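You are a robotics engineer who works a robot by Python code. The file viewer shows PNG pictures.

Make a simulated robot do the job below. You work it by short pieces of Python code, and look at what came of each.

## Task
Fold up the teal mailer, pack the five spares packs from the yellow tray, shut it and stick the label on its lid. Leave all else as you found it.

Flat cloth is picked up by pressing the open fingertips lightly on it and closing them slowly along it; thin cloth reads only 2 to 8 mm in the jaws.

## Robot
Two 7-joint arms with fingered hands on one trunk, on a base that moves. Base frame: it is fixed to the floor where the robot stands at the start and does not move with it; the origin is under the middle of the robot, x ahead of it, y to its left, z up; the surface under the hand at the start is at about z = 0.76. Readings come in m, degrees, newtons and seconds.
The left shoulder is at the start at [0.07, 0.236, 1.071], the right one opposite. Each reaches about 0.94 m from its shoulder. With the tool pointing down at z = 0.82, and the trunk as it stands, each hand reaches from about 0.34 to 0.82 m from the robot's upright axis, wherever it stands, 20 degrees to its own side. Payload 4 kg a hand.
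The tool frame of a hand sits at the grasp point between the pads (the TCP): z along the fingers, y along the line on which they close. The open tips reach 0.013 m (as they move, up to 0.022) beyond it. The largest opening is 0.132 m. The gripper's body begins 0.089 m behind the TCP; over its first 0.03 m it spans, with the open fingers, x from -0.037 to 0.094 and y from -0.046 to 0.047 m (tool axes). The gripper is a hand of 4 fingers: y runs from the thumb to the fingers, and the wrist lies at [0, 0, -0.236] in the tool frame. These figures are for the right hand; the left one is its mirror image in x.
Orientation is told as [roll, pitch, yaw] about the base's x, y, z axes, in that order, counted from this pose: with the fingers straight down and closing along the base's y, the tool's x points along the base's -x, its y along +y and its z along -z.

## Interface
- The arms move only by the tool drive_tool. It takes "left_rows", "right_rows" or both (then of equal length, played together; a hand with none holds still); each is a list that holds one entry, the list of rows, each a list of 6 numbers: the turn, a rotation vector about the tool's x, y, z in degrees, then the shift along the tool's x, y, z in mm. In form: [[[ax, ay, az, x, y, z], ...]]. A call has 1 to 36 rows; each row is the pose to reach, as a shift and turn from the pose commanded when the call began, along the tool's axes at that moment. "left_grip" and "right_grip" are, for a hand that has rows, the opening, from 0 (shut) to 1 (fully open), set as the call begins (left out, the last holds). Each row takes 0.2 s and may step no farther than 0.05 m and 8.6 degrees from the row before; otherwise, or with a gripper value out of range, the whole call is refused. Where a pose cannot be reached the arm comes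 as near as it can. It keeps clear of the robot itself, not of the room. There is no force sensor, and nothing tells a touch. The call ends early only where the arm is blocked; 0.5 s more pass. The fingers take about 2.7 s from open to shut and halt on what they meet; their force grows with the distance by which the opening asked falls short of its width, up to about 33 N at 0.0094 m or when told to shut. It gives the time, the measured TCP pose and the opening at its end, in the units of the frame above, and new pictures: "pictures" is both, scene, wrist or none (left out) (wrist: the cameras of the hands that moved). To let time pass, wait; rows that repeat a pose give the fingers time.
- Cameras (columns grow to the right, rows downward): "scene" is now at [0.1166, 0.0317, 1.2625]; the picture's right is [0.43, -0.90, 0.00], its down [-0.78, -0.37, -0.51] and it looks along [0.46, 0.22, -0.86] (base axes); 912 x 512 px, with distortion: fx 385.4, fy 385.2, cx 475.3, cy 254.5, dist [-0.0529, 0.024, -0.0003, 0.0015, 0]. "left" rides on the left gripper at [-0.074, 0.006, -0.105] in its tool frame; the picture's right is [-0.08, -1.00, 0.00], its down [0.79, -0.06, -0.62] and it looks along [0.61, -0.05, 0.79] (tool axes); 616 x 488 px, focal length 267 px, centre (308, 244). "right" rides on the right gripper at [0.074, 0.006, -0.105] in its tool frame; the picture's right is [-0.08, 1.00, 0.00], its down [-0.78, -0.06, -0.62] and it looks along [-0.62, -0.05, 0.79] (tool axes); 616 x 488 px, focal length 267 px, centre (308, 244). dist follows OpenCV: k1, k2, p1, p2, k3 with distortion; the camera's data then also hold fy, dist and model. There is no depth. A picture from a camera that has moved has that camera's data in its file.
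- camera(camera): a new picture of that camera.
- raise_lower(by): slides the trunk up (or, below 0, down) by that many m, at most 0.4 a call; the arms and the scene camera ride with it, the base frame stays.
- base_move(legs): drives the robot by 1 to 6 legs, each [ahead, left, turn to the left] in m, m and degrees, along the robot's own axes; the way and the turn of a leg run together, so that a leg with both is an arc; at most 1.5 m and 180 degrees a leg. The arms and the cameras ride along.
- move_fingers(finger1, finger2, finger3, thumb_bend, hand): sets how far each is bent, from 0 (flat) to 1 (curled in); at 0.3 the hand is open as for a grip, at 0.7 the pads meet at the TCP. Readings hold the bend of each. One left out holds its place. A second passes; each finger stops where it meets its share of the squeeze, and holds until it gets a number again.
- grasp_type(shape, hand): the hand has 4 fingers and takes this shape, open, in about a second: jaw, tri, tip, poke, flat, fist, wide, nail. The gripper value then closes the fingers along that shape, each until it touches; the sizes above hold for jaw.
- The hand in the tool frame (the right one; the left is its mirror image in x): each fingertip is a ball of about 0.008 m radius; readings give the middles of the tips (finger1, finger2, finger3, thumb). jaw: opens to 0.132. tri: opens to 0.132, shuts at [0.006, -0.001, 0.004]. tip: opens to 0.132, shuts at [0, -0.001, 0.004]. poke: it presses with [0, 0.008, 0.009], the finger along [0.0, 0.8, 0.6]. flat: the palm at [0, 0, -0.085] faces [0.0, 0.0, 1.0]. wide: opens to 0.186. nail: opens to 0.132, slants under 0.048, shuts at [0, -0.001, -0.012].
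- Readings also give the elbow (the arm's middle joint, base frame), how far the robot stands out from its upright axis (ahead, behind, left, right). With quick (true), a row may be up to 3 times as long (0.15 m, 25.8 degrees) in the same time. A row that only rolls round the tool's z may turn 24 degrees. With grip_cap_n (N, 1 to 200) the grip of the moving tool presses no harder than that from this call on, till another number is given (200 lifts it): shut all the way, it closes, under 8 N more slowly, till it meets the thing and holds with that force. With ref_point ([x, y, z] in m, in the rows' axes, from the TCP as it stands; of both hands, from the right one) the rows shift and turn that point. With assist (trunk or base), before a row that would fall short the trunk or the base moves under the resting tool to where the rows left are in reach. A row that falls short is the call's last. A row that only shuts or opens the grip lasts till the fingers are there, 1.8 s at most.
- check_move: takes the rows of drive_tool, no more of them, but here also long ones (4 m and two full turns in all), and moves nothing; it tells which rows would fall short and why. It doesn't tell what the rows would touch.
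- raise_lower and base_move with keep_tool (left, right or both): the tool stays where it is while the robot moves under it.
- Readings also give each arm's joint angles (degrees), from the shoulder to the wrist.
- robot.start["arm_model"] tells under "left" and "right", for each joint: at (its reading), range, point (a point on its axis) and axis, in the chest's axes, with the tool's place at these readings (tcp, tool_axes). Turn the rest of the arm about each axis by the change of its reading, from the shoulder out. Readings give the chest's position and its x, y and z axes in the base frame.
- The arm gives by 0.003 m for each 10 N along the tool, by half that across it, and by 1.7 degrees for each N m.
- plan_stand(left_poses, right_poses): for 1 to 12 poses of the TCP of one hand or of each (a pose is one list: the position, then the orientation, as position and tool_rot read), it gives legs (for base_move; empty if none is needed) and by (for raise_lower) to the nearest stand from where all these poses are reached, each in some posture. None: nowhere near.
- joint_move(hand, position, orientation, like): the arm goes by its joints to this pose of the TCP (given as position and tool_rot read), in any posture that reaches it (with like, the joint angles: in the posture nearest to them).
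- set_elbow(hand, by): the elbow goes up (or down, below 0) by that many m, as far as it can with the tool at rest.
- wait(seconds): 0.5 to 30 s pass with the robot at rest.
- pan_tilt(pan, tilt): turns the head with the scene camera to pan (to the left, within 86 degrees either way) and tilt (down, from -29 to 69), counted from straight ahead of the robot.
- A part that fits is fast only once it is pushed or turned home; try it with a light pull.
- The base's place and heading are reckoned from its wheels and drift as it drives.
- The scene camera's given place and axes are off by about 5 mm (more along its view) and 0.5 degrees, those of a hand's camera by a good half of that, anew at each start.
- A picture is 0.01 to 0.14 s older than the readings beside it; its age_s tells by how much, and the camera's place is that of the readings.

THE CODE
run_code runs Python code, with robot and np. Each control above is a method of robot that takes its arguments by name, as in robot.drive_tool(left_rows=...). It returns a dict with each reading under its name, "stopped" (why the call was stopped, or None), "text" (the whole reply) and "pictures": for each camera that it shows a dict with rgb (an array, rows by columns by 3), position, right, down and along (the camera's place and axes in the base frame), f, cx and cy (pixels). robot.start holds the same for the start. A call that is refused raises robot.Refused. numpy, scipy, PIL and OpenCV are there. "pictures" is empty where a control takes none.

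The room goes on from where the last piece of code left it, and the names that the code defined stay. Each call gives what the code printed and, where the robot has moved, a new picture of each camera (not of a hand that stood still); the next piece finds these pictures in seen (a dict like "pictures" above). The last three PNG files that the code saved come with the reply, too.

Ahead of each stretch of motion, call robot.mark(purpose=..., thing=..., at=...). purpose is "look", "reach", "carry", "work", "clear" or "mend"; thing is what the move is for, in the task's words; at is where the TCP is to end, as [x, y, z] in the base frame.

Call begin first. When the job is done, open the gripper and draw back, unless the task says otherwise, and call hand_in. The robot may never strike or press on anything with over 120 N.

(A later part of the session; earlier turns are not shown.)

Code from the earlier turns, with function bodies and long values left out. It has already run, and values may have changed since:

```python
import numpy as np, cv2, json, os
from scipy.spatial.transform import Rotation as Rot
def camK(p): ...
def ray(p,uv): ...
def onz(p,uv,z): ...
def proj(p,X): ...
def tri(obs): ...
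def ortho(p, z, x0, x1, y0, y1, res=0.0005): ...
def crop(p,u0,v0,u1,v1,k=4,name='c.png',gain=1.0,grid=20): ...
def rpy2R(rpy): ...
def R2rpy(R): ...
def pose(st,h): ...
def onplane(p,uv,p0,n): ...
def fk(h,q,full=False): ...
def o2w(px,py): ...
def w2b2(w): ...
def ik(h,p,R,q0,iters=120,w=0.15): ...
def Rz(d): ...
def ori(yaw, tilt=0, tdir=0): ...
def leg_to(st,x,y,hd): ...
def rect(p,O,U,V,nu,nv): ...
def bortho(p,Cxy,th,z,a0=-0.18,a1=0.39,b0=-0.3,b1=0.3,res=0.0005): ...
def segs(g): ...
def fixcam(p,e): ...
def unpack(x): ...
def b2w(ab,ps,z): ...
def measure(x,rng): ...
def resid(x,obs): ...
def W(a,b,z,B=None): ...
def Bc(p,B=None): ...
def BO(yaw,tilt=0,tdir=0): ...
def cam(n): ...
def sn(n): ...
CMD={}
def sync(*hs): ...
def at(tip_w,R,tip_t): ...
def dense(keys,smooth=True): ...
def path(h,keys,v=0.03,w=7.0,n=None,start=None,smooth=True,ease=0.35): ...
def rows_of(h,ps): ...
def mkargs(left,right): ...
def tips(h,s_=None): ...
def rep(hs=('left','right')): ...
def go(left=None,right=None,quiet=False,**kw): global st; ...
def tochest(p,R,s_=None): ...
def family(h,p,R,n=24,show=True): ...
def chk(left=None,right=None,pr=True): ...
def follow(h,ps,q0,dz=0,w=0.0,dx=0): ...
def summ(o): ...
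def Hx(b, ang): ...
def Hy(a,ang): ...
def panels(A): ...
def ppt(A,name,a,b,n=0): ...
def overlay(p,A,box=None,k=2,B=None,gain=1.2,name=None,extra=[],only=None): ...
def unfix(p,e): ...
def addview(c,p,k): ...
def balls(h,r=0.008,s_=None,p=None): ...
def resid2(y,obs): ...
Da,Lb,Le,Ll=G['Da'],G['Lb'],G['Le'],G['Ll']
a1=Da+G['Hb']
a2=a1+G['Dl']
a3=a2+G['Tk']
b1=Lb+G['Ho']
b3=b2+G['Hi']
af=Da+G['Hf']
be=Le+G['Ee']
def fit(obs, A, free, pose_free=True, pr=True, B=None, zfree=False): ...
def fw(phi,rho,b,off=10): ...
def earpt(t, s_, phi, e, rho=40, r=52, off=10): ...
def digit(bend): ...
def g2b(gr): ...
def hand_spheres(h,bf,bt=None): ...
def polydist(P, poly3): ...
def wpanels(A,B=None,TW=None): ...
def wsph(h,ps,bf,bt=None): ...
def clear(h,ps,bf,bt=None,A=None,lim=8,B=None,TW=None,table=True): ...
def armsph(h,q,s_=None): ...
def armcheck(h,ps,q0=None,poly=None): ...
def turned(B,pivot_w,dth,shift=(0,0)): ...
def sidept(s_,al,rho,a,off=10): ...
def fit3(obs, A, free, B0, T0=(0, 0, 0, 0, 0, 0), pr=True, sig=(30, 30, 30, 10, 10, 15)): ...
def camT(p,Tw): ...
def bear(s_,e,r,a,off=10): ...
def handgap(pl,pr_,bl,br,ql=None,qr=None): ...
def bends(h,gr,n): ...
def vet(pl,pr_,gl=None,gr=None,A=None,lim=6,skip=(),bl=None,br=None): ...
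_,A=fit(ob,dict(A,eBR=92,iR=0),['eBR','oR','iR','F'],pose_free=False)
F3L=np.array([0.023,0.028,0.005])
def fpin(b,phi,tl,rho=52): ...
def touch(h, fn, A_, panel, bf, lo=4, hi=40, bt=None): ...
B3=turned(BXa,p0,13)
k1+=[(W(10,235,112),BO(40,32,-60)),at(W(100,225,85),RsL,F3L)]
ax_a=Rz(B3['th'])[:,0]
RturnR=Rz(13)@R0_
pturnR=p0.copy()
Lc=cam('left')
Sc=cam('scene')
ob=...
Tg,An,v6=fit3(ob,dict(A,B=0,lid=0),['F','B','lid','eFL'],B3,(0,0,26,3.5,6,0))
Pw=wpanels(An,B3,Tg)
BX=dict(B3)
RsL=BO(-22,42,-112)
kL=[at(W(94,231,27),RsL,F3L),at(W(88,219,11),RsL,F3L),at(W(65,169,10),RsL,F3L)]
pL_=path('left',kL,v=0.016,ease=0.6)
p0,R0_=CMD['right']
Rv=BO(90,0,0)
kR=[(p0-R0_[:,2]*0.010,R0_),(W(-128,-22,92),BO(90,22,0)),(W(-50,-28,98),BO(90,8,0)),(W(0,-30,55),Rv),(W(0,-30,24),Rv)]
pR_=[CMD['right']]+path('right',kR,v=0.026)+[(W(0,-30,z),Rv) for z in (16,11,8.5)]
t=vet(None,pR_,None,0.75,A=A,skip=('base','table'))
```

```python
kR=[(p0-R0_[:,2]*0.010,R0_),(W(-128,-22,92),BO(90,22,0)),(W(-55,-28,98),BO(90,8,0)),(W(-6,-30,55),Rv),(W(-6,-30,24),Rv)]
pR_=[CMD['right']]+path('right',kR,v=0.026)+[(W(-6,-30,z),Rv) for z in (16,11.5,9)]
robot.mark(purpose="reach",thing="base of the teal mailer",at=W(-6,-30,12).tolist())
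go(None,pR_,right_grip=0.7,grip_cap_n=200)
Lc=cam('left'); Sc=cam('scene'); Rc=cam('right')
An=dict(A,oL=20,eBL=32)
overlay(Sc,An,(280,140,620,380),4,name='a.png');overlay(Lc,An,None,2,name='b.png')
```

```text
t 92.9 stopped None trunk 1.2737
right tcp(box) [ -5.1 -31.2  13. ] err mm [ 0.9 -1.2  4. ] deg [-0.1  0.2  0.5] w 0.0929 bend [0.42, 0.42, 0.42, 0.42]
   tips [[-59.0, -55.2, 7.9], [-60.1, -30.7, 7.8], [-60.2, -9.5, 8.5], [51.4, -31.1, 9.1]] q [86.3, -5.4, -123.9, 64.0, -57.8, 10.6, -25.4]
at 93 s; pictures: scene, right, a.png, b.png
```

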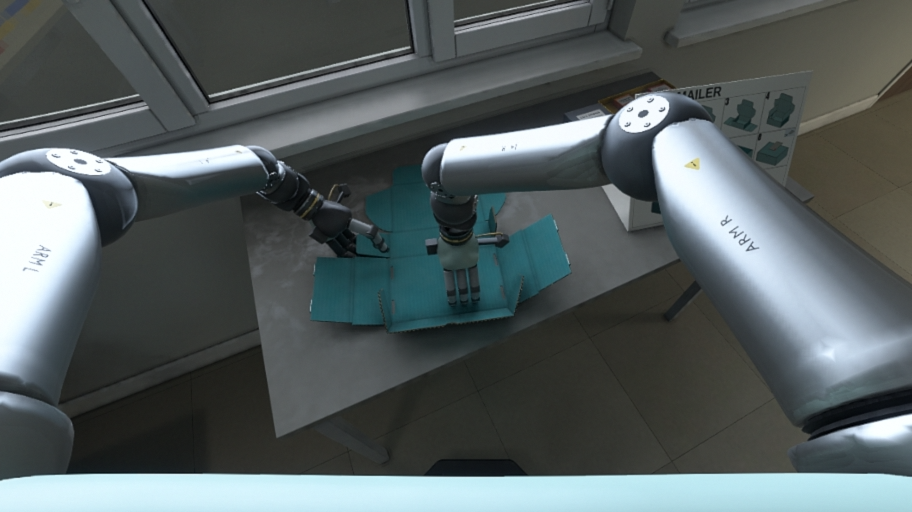

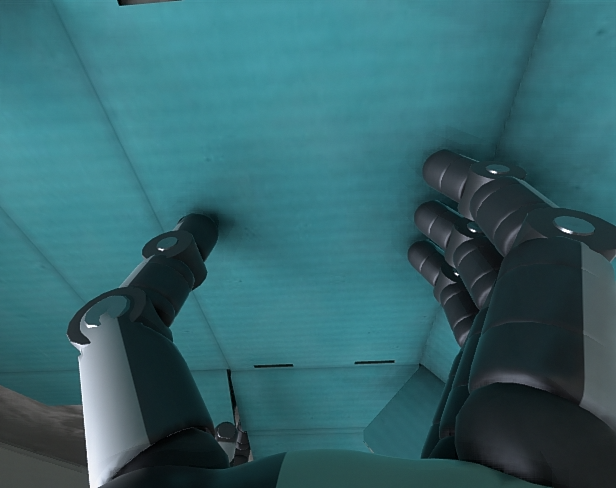

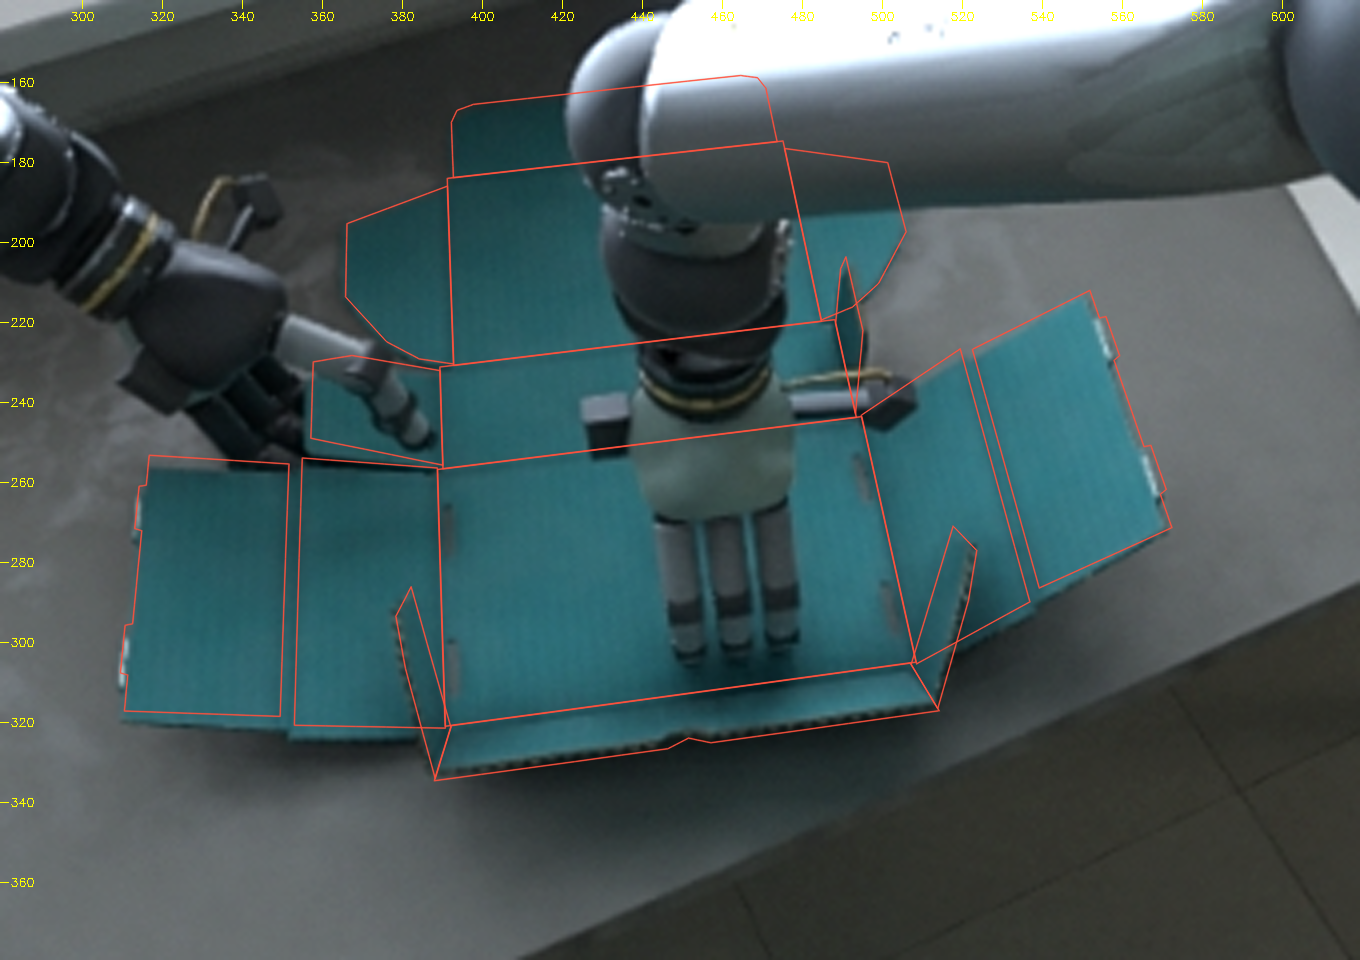

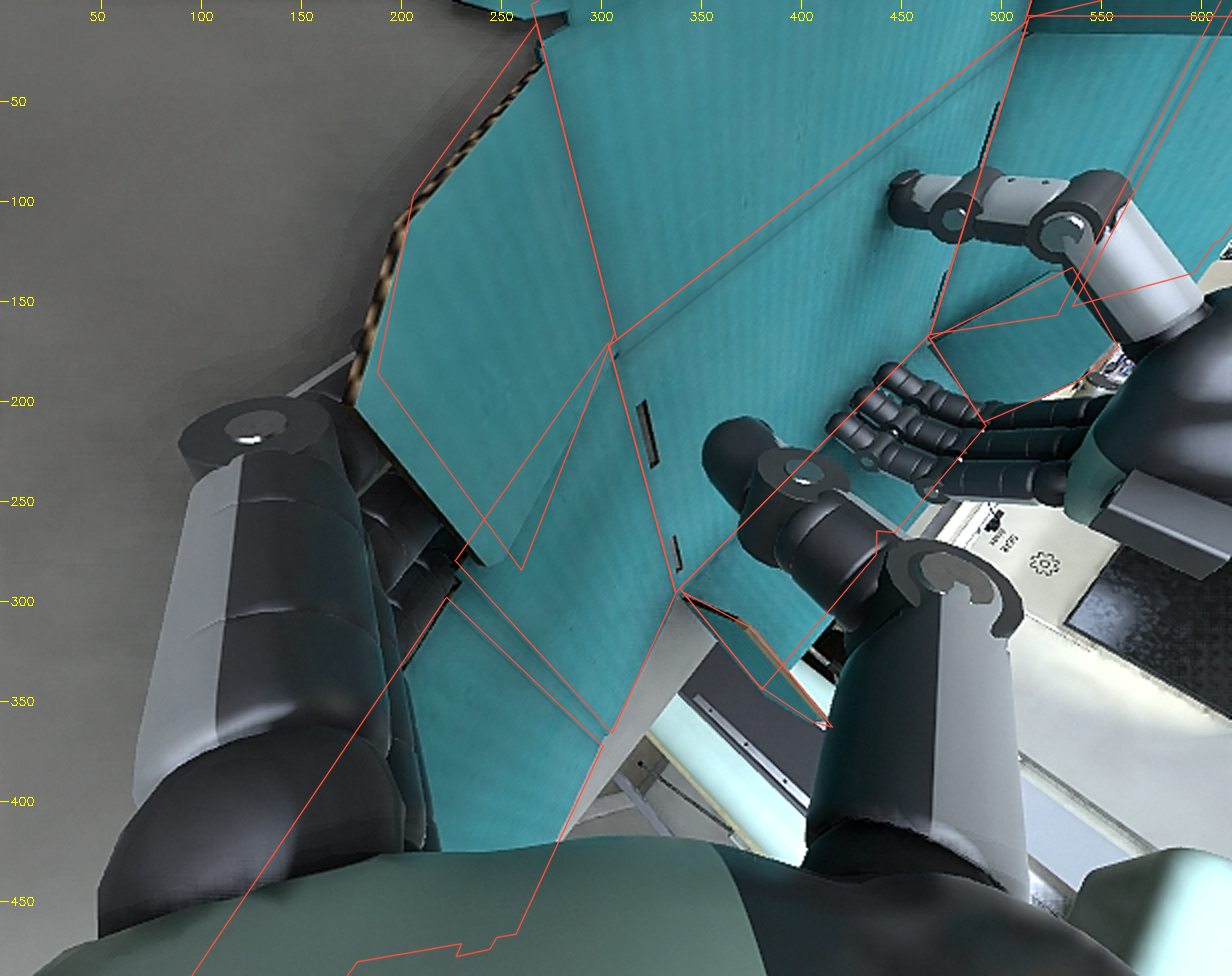

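```python
BX['c']=BX['c']+Rz(BX['th'])[:2,:2]@np.array([-0.001,0.0])
RsL=BO(-22,42,-112); Rs2L=BO(-15,42,-105)
ks=[at(W(*sidept(1,al,51,66)),RsL,F3L) for al in (32,48,65,82,96)]
k2=[at(W(80,127,53),BO(-20,42,-110),F3L),at(W(95,124,52),Rs2L,F3L)]+[at(W(*bear(1,e,r_,95)),Rs2L,F3L) for e,r_ in ((115,48),(135,46),(152,45),(165,45))]
pL_=path('left',ks,v=0.011)+path('left',k2,v=0.012,start=ks[-1])
t=vet(pL_,None,A=dict(F=45)); assert 'every row' in t
robot.mark(purpose="work",thing="left side wall and back ear of the teal mailer",at=k2[-1][0].tolist())
go(pL_,None); rep(['right'])
Lc=cam('left'); Sc=cam('scene'); Rc=cam('right')
An=dict(A,oL=44,iL=-8,eBL=167)
overlay(Sc,An,(280,140,620,380),4,name='a.png');overlay(Lc,An,None,2,name='b.png')
```

```text
left err 0.000 margins [84. 46. 16. 45. 56. 57. 26.] end [  79.   23. -124.   47.  -26.   52. -137.] arm-obstacle mm 582
hand gap (59, 'th.2', 'th.0', 17)
CHECK 18 0 every row is in reach
t 96.9 stopped None trunk 1.2714
left tcp(box) [111.9  54.3  43. ] err mm [-0.8  1.1 -0.8] deg [ 0.2  0.1 -0.2] w 0.0393 bend [0.58, 0.58, 0.58, 0.58]
   tips [[138.1, 65.1, 20.2], [115.6, 70.7, 21.7], [94.4, 78.0, 20.9], [106.1, 30.9, 60.8]] q [79.7, 23.1, -122.5, 47.1, -28.2, 51.9, -138.5]
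t 96.9 stopped None trunk 1.2714
right tcp(box) [ -3.  -30.8  13.9] err mm [ 2.  -0.8  4.9] deg [-0.1  0.5  0. ] w 0.0923 bend [0.42, 0.42, 0.42, 0.42]
   tips [[-57.1, -54.3, 9.1], [-58.0, -29.8, 9.0], [-57.2, -7.6, 9.1], [52.4, -30.8, 10.3]] q [86.4, -5.3, -123.8, 64.0, -58.1, 11.0, -25.2]
at 97 s; pictures: scene, left, a.png, b.png
```

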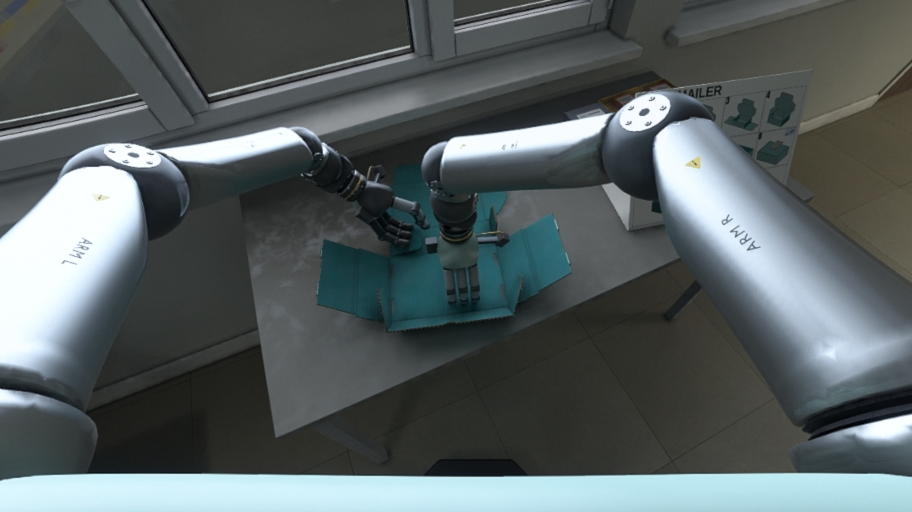

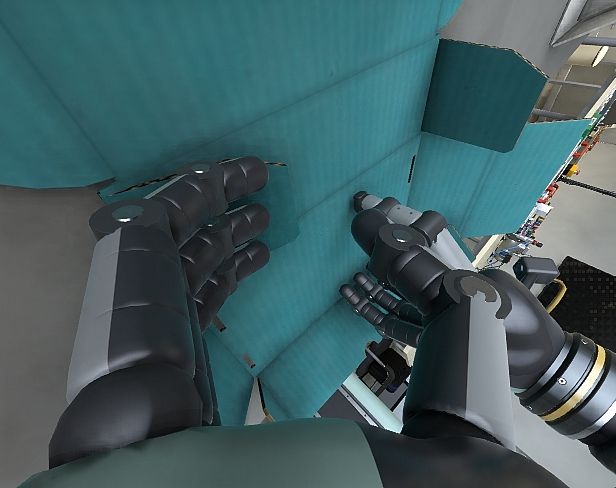

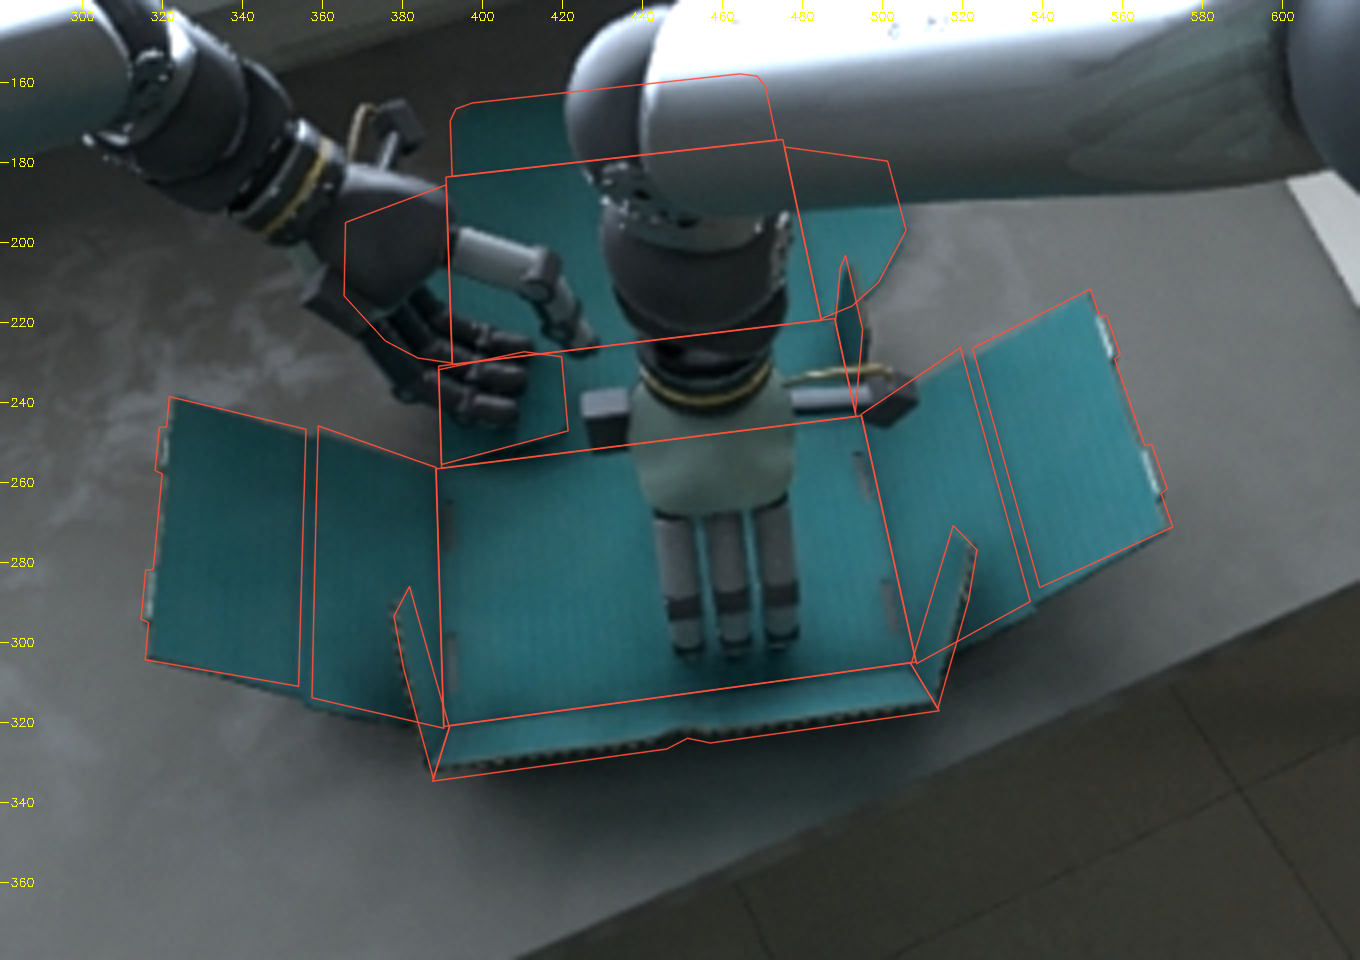

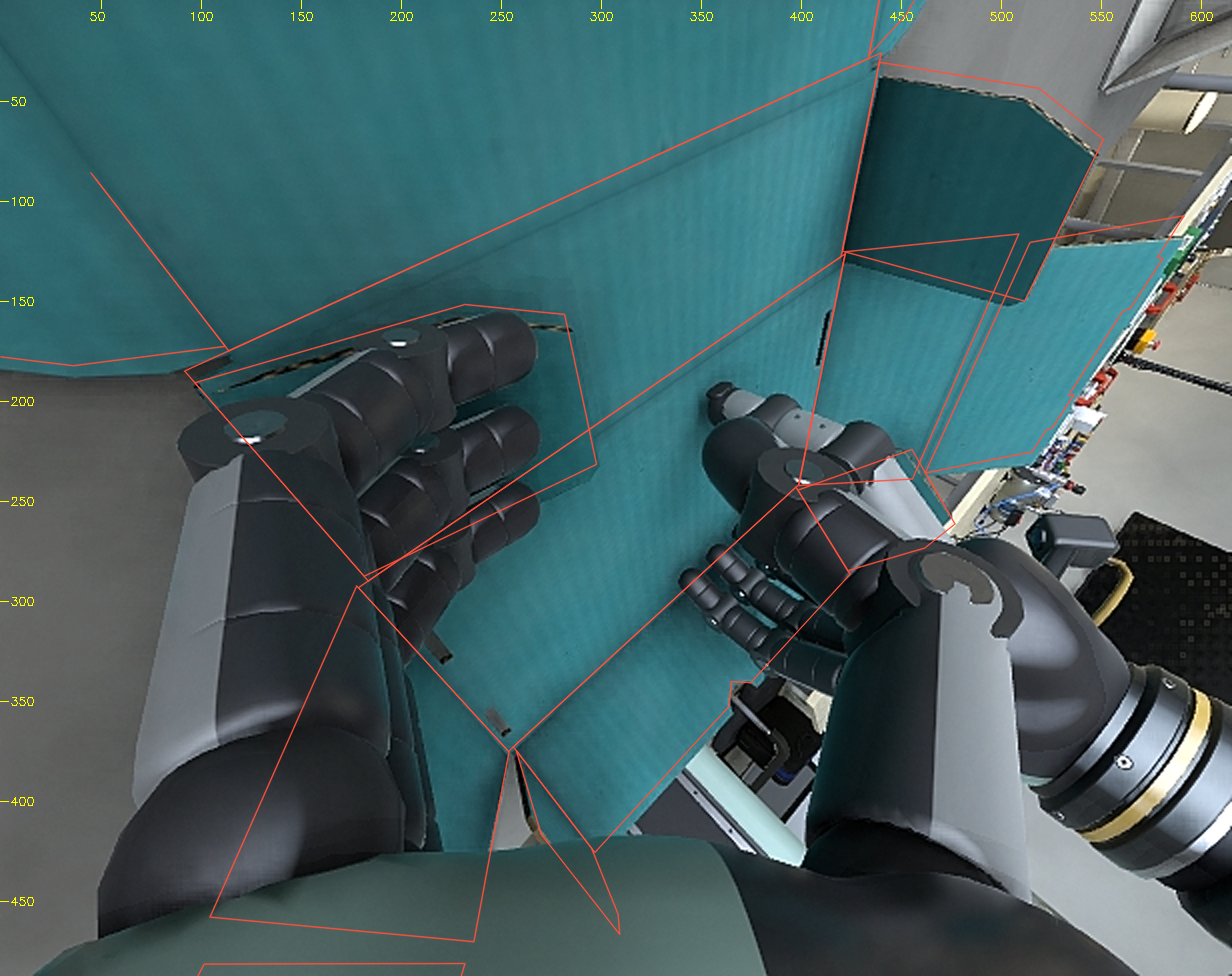

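```python
ob=[(Lc,'base',(57,-113.8),(414.5,155)),(Lc,'base',(24.7,-113.8),(409,182)),(Lc,'base',(-57,113.8),(252,366)),(Lc,'B',(a1,Ll),(114,178)),(Lc,'base',((Da,-100),(Da,50)),(330,194)),(Lc,'B',((a1,-100),(a1,50)),(250,116.5)),
(Sc,'base',(57,113.8),(391.5,264.7)),(Sc,'base',(-57,113.8),(393,313)),(Sc,'base',(57,-113.8),(493.5,252.7)),(Sc,'base',(-57,-113.8),(503.5,298)),(Rc,'base',(57,113.8),(254,366)),(Rc,'base',(-57,113.8),(394,361.5))]
Bn,_=fit(ob[:10],An,[]); BX=Bn
A.update(oL=44,iL=-8,eBL=89,F=47)
PT=np.array([0,-0.001,0.005])
def earpin(Bang,tl,rho=42,r=50):
    return at(W(*earpt(1,1,Bang,90,rho=rho,r=r,off=0)),BO(0,tl,0),PT)
F2=np.array([0,0.028,0.005])
k1=[at(W(*bear(1,135,48,118,11)),BO(-12,34,-100),F2),at(W(*bear(1,100,50,120,12)),BO(-5,16,-85),F2),earpin(0,3)]
p1=path('left',k1,v=0.018)
t=vet(p1,None,A=A)
ks=[]
for Bg,tl in ((0,3),(15,10),(30,17),(45,23),(60,28),(75,32),(91,35)):
    ps=earpin(Bg,tl); ks.append(ps); print(Bg,np.round(Bc(ps[0])),{k:v for k,v in clear('left',ps,0.7,A=dict(A,B=Bg,eBL=90),lim=20).items() if k!='eBL'},handgap(ps,CMD['right'],0.7,0.42), clear('right',CMD['right'],0.42,A=dict(A,B=Bg),lim=20,table=False))
o=armcheck('left',p1+path('left',ks[1:],start=ks[0],v=0.012))
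print([clear('left',ks[-1],0.7,A=dict(A,B=91,F=f_,eBL=90),lim=10).get('eFL') for f_ in (47,60,75,90)])
```

```text
shift(box mm) [-2.1  1.4] dth -0.38 dz 0.0 {} res [-2.  -0.8 -1.9  0.1 -0.5 -0.8  0.9  0.3  2.  -0.2 -0.5  0.2 -0.8 -1.4 -0.  -0.2 -0.7 -0.7]
left err 0.000 margins [76. 40. 18. 51. 30. 69. 34.] end [  93.   17. -129.   65.  -54.   15. -119.] arm-obstacle mm 505
   left 0 {'eBL': ('f2.1', -12.8)}
   left 1 {'eBL': ('f2.1', -10.3)}
   left 2 {'eBL': ('f3.2', -9.6)}
   left 3 {'eBL': ('f2.2', -9.1)}
   left 4 {'eBL': ('f1.2', -8.4)}
   left 5 {'eBL': ('f1.2', 1.0)}
hand gap (65, 'th.2', 'th.0', 0)
CHECK 8 0 every row is in reach
0 [120. 118.  55.] {} (88, 'aux', 'aux') {'base': ('th.2', -5.0), 'F': ('f3.2', 13.7), 'B': ('th.2', 16.5)}
15 [105. 118.  64.] {} (70, 'palm', 'aux') {'base': ('th.2', -5.0), 'F': ('f3.2', 13.7), 'B': ('th.2', 16.7)}
30 [ 89. 118.  69.] {} (52, 'palm', 'aux') {'base': ('th.2', -5.0), 'F': ('f3.2', 13.7), 'B': ('th.2', 17.0)}
45 [ 71. 118.  70.] {} (41, 'palm', 'aux') {'base': ('th.2', -5.0), 'F': ('f3.2', 13.7), 'B': ('th.2', 17.1)}
60 [ 54. 118.  66.] {'oL': ('f3.1', 19.4)} (36, 'th.0', 'aux') {'base': ('th.2', -5.0), 'F': ('f3.2', 13.7), 'B': ('th.2', 17.3)}
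75 [ 39. 118.  58.] {'oL': ('f3.1', 12.3), 'iL': ('f3.1', 18.1)} (38, 'palm', 'aux') {'base': ('th.2', -5.0), 'F': ('f3.2', 13.7), 'B': ('th.2', 17.3)}
91 [ 25. 118.  45.] {'eFL': ('palm', 12.0), 'oL': ('f3.1', 2.3), 'iL': ('f3.0', 10.9)} (44, 'palm', 'aux') {'base': ('th.2', -5.0), 'F': ('f3.2', 13.7), 'B': ('th.1', 11.8), 'lid': ('th.0', 16.2)}
left err 0.000 margins [72. 40. 13. 34. 30. 69. 34.] end [  93.   27. -134.  110.  -45.  -46.  -96.] arm-obstacle mm 505
[None, None, ('f3.2', 7.3), ('f3.2', 2.4)]
at 97 s; pictures: scene
```

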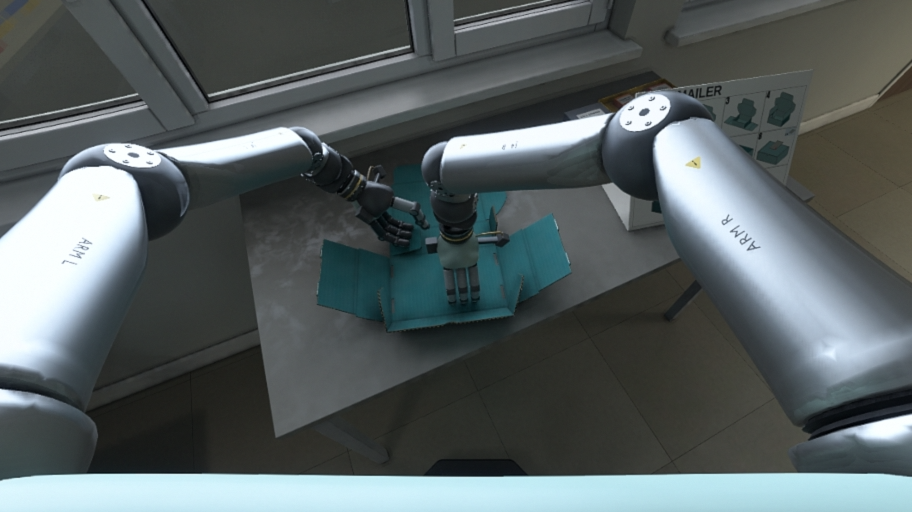

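```python
robot.mark(purpose="reach",thing="left back ear of the teal mailer",at=k1[-1][0].tolist())
go(p1,None)
Lc=cam('left'); overlay(Lc,A,None,2,name='a.png')
```

```text
t 99.1 stopped None trunk 1.2695
left tcp(box) [119.1 118.6  54.6] err mm [-1.2  0.6 -0.4] deg [ 0.1 -0.1  0.1] w 0.0393 bend [0.58, 0.58, 0.58, 0.58]
   tips [[141.8, 146.6, 50.5], [118.7, 145.3, 49.9], [96.4, 146.9, 49.1], [119.9, 88.7, 51.8]] q [92.2, 18.5, -125.5, 65.2, -56.7, 12.9, -120.7]
at 99 s; pictures: scene, left, a.png
```

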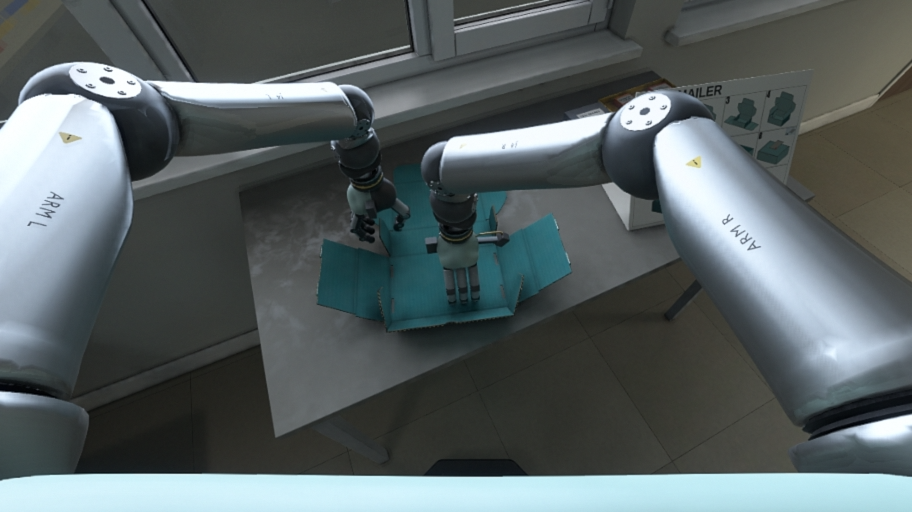

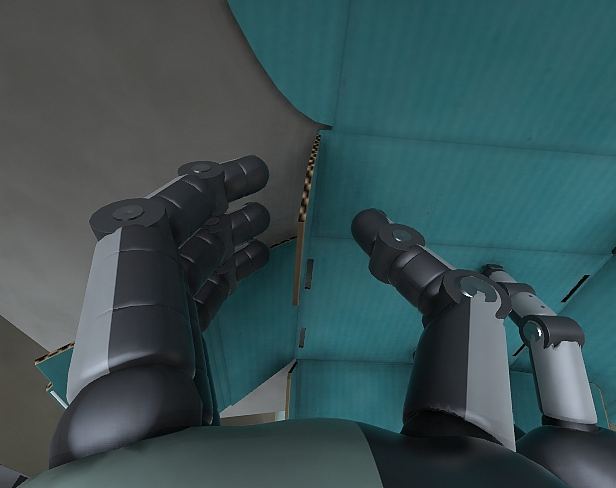

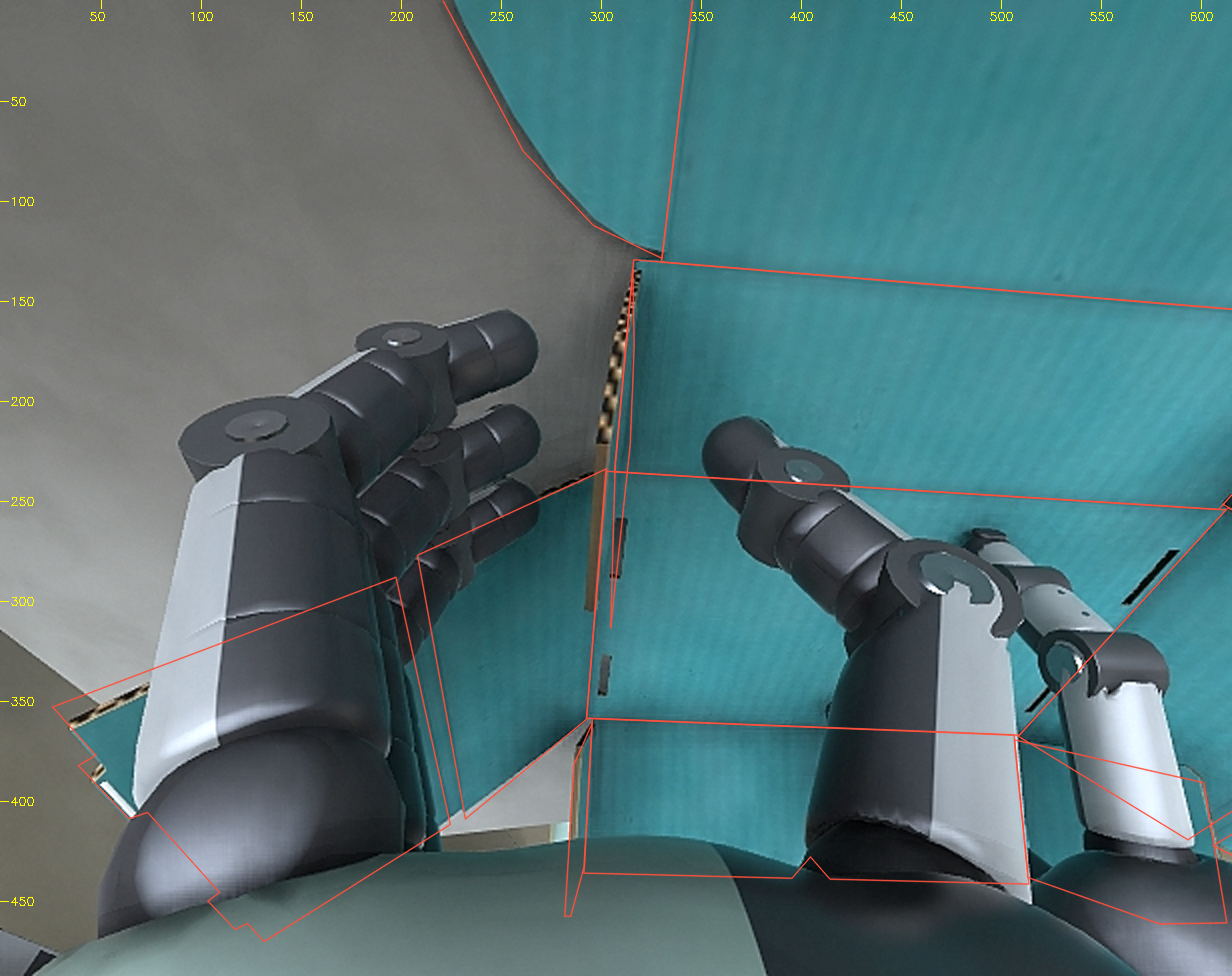

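```python
robot.mark(purpose="work",thing="back wall of the teal mailer",at=earpin(90,35)[0].tolist())
go([CMD['left']],None,left_grip=0.0,grip_cap_n=12)
ks=[earpin(Bg,tl) for Bg,tl in ((15,10),(30,17),(45,23),(60,28),(75,32),(84,34))]
pL_=path('left',ks,v=0.009,ease=0.7); t=chk(pL_); assert 'every row' in t
go(pL_,None); rep(['right'])
Lc=cam('left'); Sc=cam('scene'); Rc=cam('right')
An=dict(A,B=84,eBL=90)
overlay(Sc,An,(280,100,620,380),4,name='a.png');overlay(Lc,An,None,2,name='b.png');overlay(Rc,An,None,2,name='c.png')
```

```text
t 101.4 stopped None trunk 1.2694
left tcp(box) [119.7 118.2  53.9] err mm [-0.7  0.3 -1.1] deg [ 0.1 -0.1  0. ] w 0.0008 bend [0.71, 0.71, 0.71, 0.69]
   tips [[143.3, 124.2, 50.9], [119.7, 124.0, 48.7], [97.3, 123.8, 47.7], [119.7, 107.9, 51.0]] q [92.1, 18.4, -125.6, 65.2, -56.7, 12.9, -120.8]
CHECK 15 0 every row is in reach
t 104.9 stopped None trunk 1.2704
left tcp(box) [ 34.7 115.2  58.4] err mm [ 4.2 -2.8  7.3] deg [-0.1 -1.   0.6] w 0.0 bend [0.7, 0.71, 0.72, 0.69]
   tips [[56.0, 123.0, 68.6], [37.5, 121.0, 54.0], [17.8, 118.5, 40.7], [37.1, 103.9, 55.0]] q [90.2, 31.7, -125.8, 109.8, -50.3, -46.0, -99.6]
t 104.9 stopped None trunk 1.2704
right tcp(box) [ -1.4 -32.7  14.2] err mm [ 1.3 -1.3  5.2] deg [-0.4  0.3  0.3] w 0.0885 bend [0.44, 0.43, 0.42, 0.44]
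   tips [[-52.4, -56.0, 10.2], [-53.2, -33.5, 9.3], [-55.8, -10.5, 9.1], [50.8, -32.2, 10.1]] q [86.5, -5.5, -123.8, 63.9, -58.4, 10.8, -25.3]
at 105 s; pictures: scene, right, left, a.png, b.png, c.png
```

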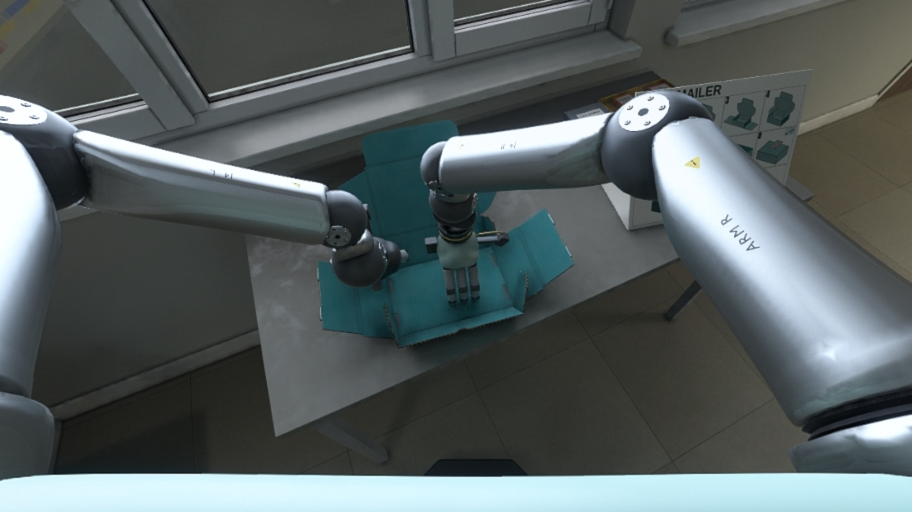

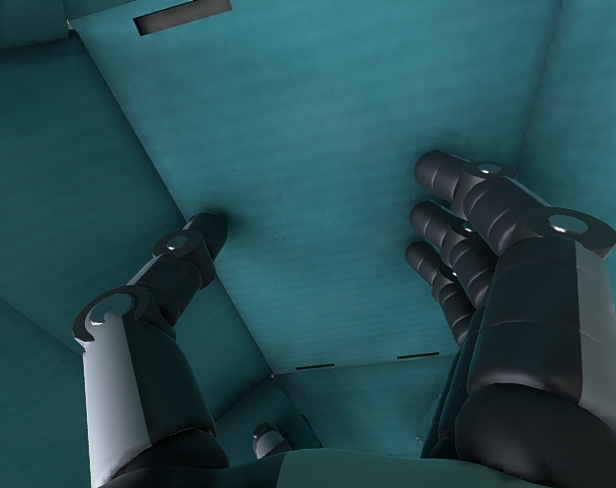

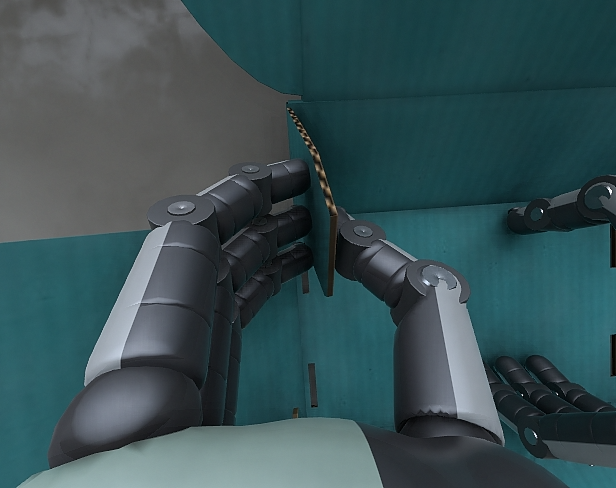

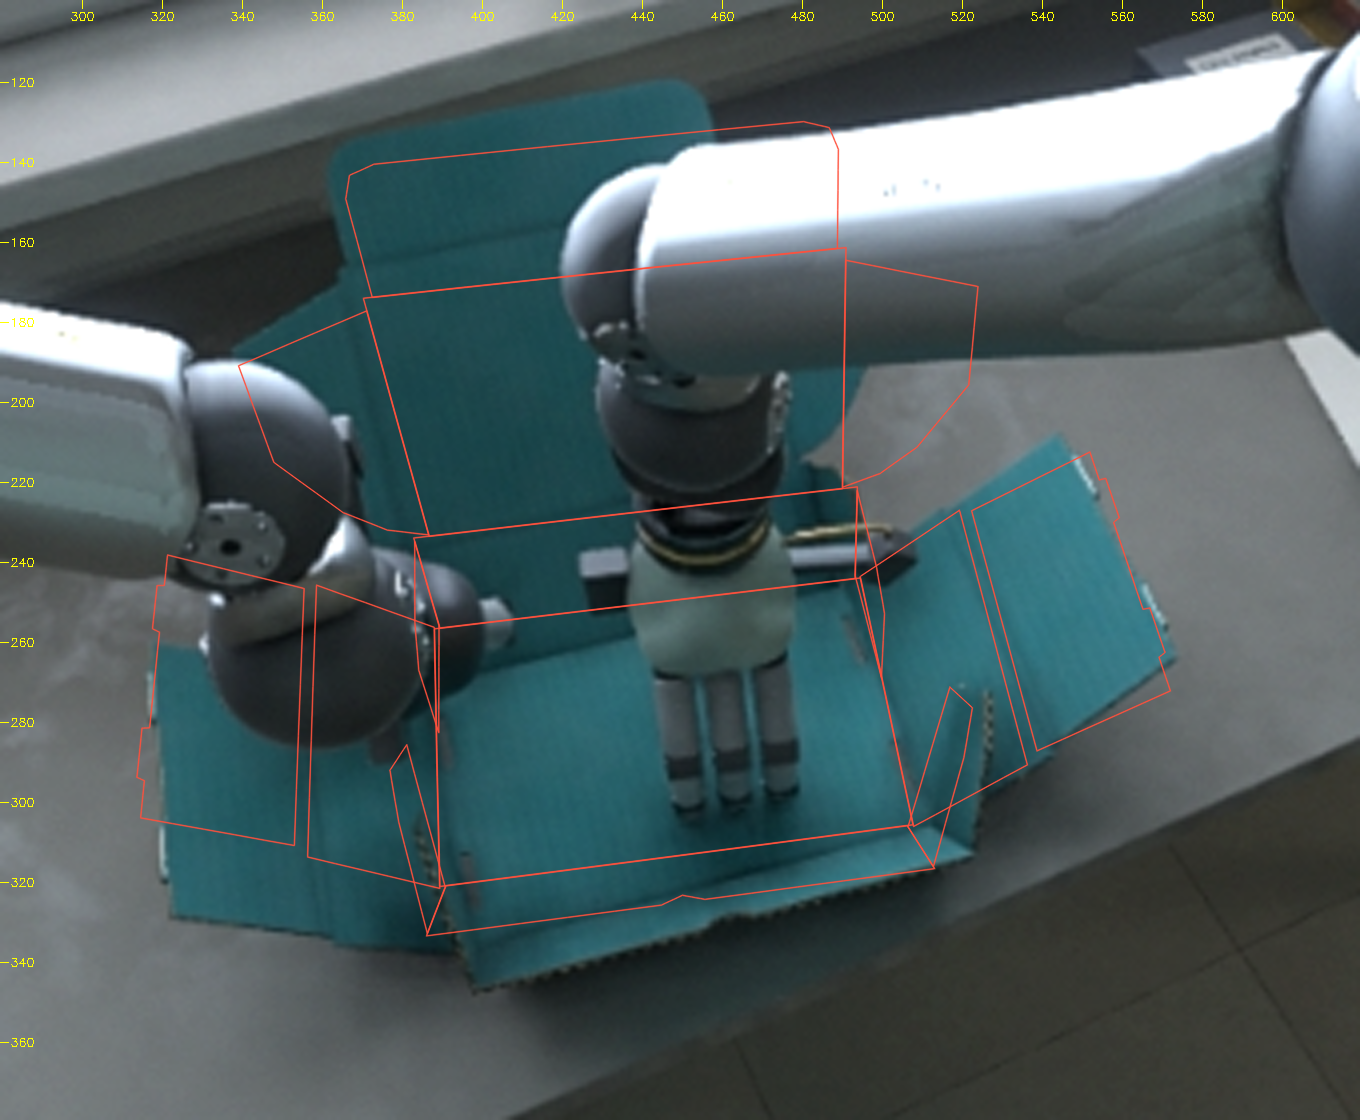

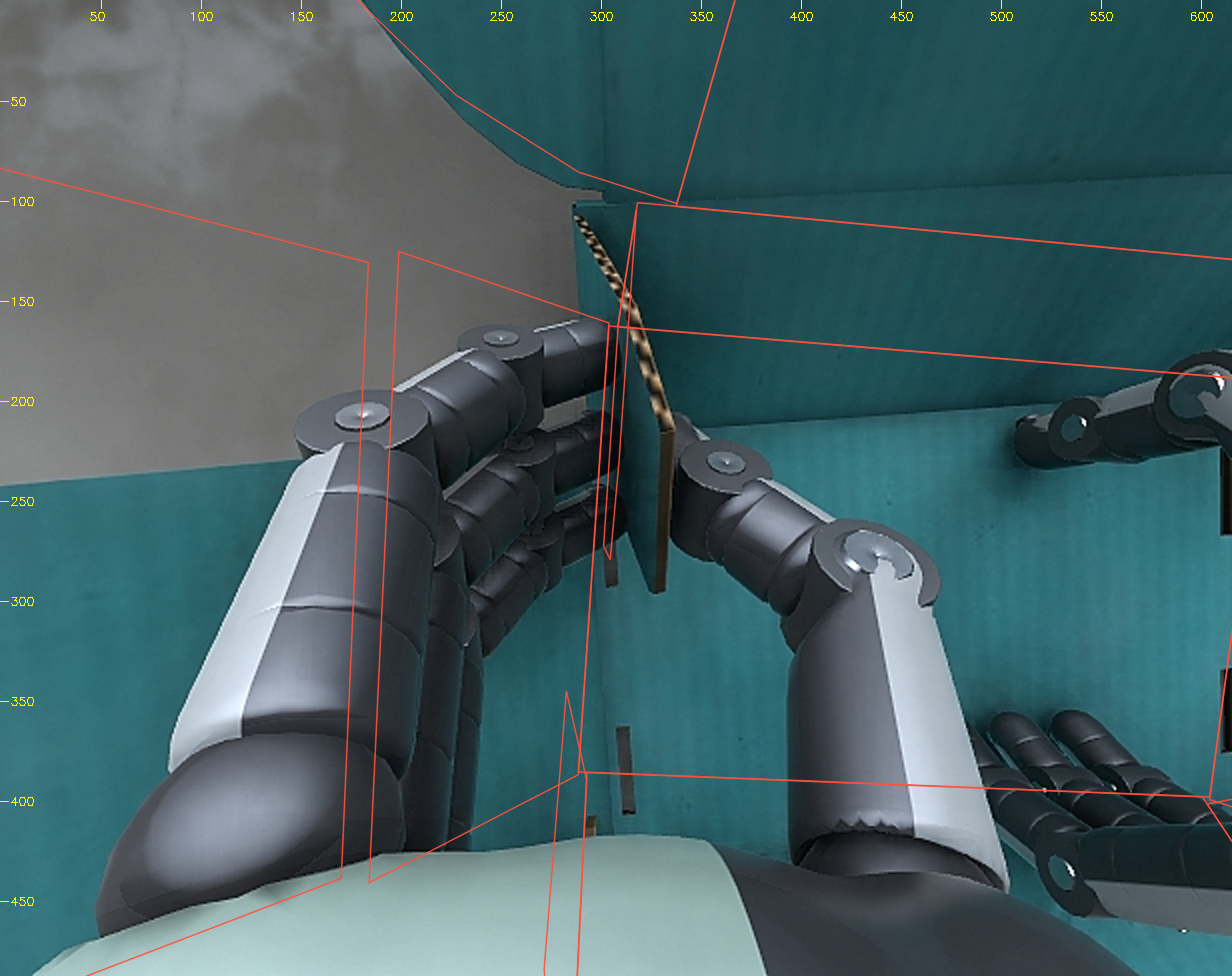

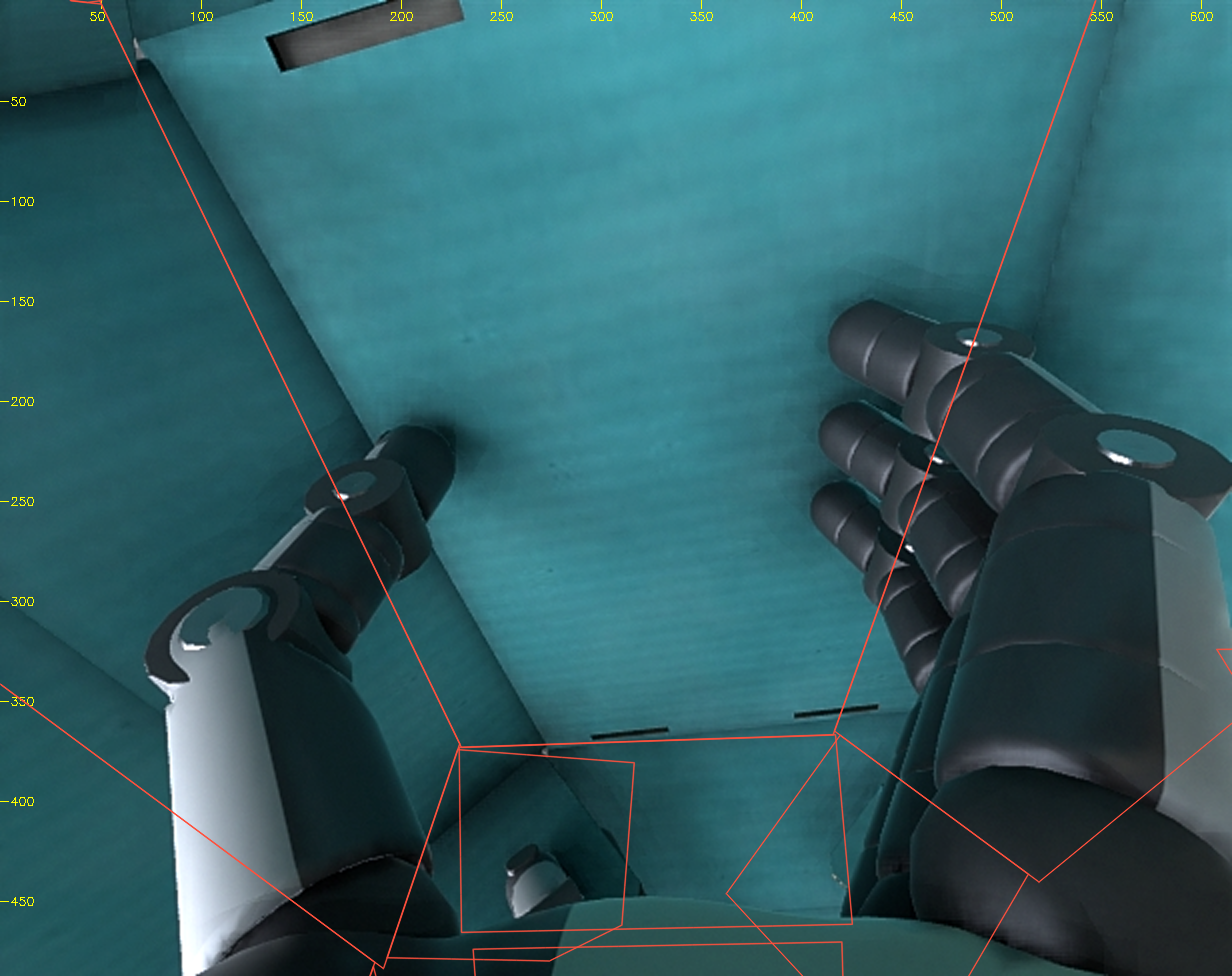

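```python
ob=[(Rc,'base',(57,-113.8),(136.5,27)),(Rc,'base',(24.7,-111.6),(231,9.5)),(Rc,'base',(57,113.8),(295,368.5)),(Rc,'base',(-57,113.8),(438,353)),(Rc,'base',(-24.7,113.8),(397,358)),
(Lc,'base',(-24.7,113.8),(311,363)),(Lc,'base',(-57,113.8),(313.5,406)),(Lc,'base',(24.7,113.8),(305,292)),(Lc,'B',(a1,Le),(286,101)),(Lc,'B',((a1,-50),(a1,100)),(500,91)),(Lc,'eBL',(Da+55,be),(333,213)),(Lc,'eBL',(Da+2.5,be),(328,296)),
(Sc,'base',(-57,113.8),(398,326)),(Sc,'base',(57,-113.8),(491,253.5)),(Sc,'iL',(-74,b3),(322,328.5)),(Sc,'iL',(74,b3),(319,261)),(Sc,'iR',(74,-b3),(544,208.5)),(Sc,'iR',(-74,-b3),(573.5,264)),(Sc,'F',(-af,Le),(398,346.5)),(Sc,'F',(-af,-Le),(522,313)),
(Sc,'tuck',((a3,-90),(a3,90)),(410,126)),(Sc,'lid',((a2,-90),(a2,90)),(400,158.5)),(Sc,'oL',(-Da-1,b1),(342.5,335.5))]
Bg=turned(BX,W(0,-30,0),8)
Bn,An=fit(ob,dict(A,B=60,lid=0,eBL=100),['B','lid','eBL','F','oL','iL','oR','iR'],B=Bg)
print(Bn,BX)
T=panels(An)['eBL'][0]
for t_ in tips('left'):
    q=np.linalg.inv(T)@np.r_[Bc(t_,Bn),1]; print('rho',round(q[0]-Da,1),'r',round(q[1]-Le,1),'n',round(q[2],1),np.round(Bc(t_,Bn),1))
print(np.round([Bc(t_,Bn) for t_ in tips('right')],1))
overlay(Sc,An,(280,100,620,380),4,name='a.png',B=Bn);overlay(Lc,An,None,2,name='b.png',B=Bn)
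```

```text
shift(box mm) [-15.2  -2. ] dth 0.33 dz 0.0 {'B': 39.4, 'lid': -0.8, 'eBL': 99.4, 'F': 51.5, 'oL': 34.2, 'iL': 12.9, 'oR': 53.6, 'iR': -27.1} res [ 1.1  1.3  0.8  0.7  1.7  0.1 -0.5  0.1 -1.3 -0.3  0.8 -2.3  1.6 -1.8  1.5  0.5  1.7 -1.   2.6 -0.3 -0.1  0.8  5.2  1.6 -0.2  0.4 -0.2  0.9  0.8 -1.5 -0.8
 -0.1 -0.5  0.2  0.6  1.3  0.1  2.  -0.7  0.4 -1.  20.   1.4]
{'c': array([0.3919, 0.1607]), 'th': np.float64(-7.681518299169424), 'z': np.float64(0.7630000079889441)} {'c': array([0.4114, 0.1597]), 'th': np.float64(-16.011166188514174), 'z': np.float64(0.7630000062512431)}
rho 54.3 r 43.8 n -5.4 [ 92.6 115.2  68.6]
rho 30.7 r 44.2 n -6.2 [ 74.  115.9  54. ]
rho 6.9 r 46.5 n -6.9 [ 54.2 116.2  40.7]
rho 29.2 r 49.5 n 10.0 [71.2 99.  55. ]
[[-40.6 -46.2  10.2]
 [-38.1 -23.9   9.3]
 [-37.3  -0.8   9.1]
 [ 65.  -37.6  10.1]]
at 105 s; pictures: a.png, b.png
```

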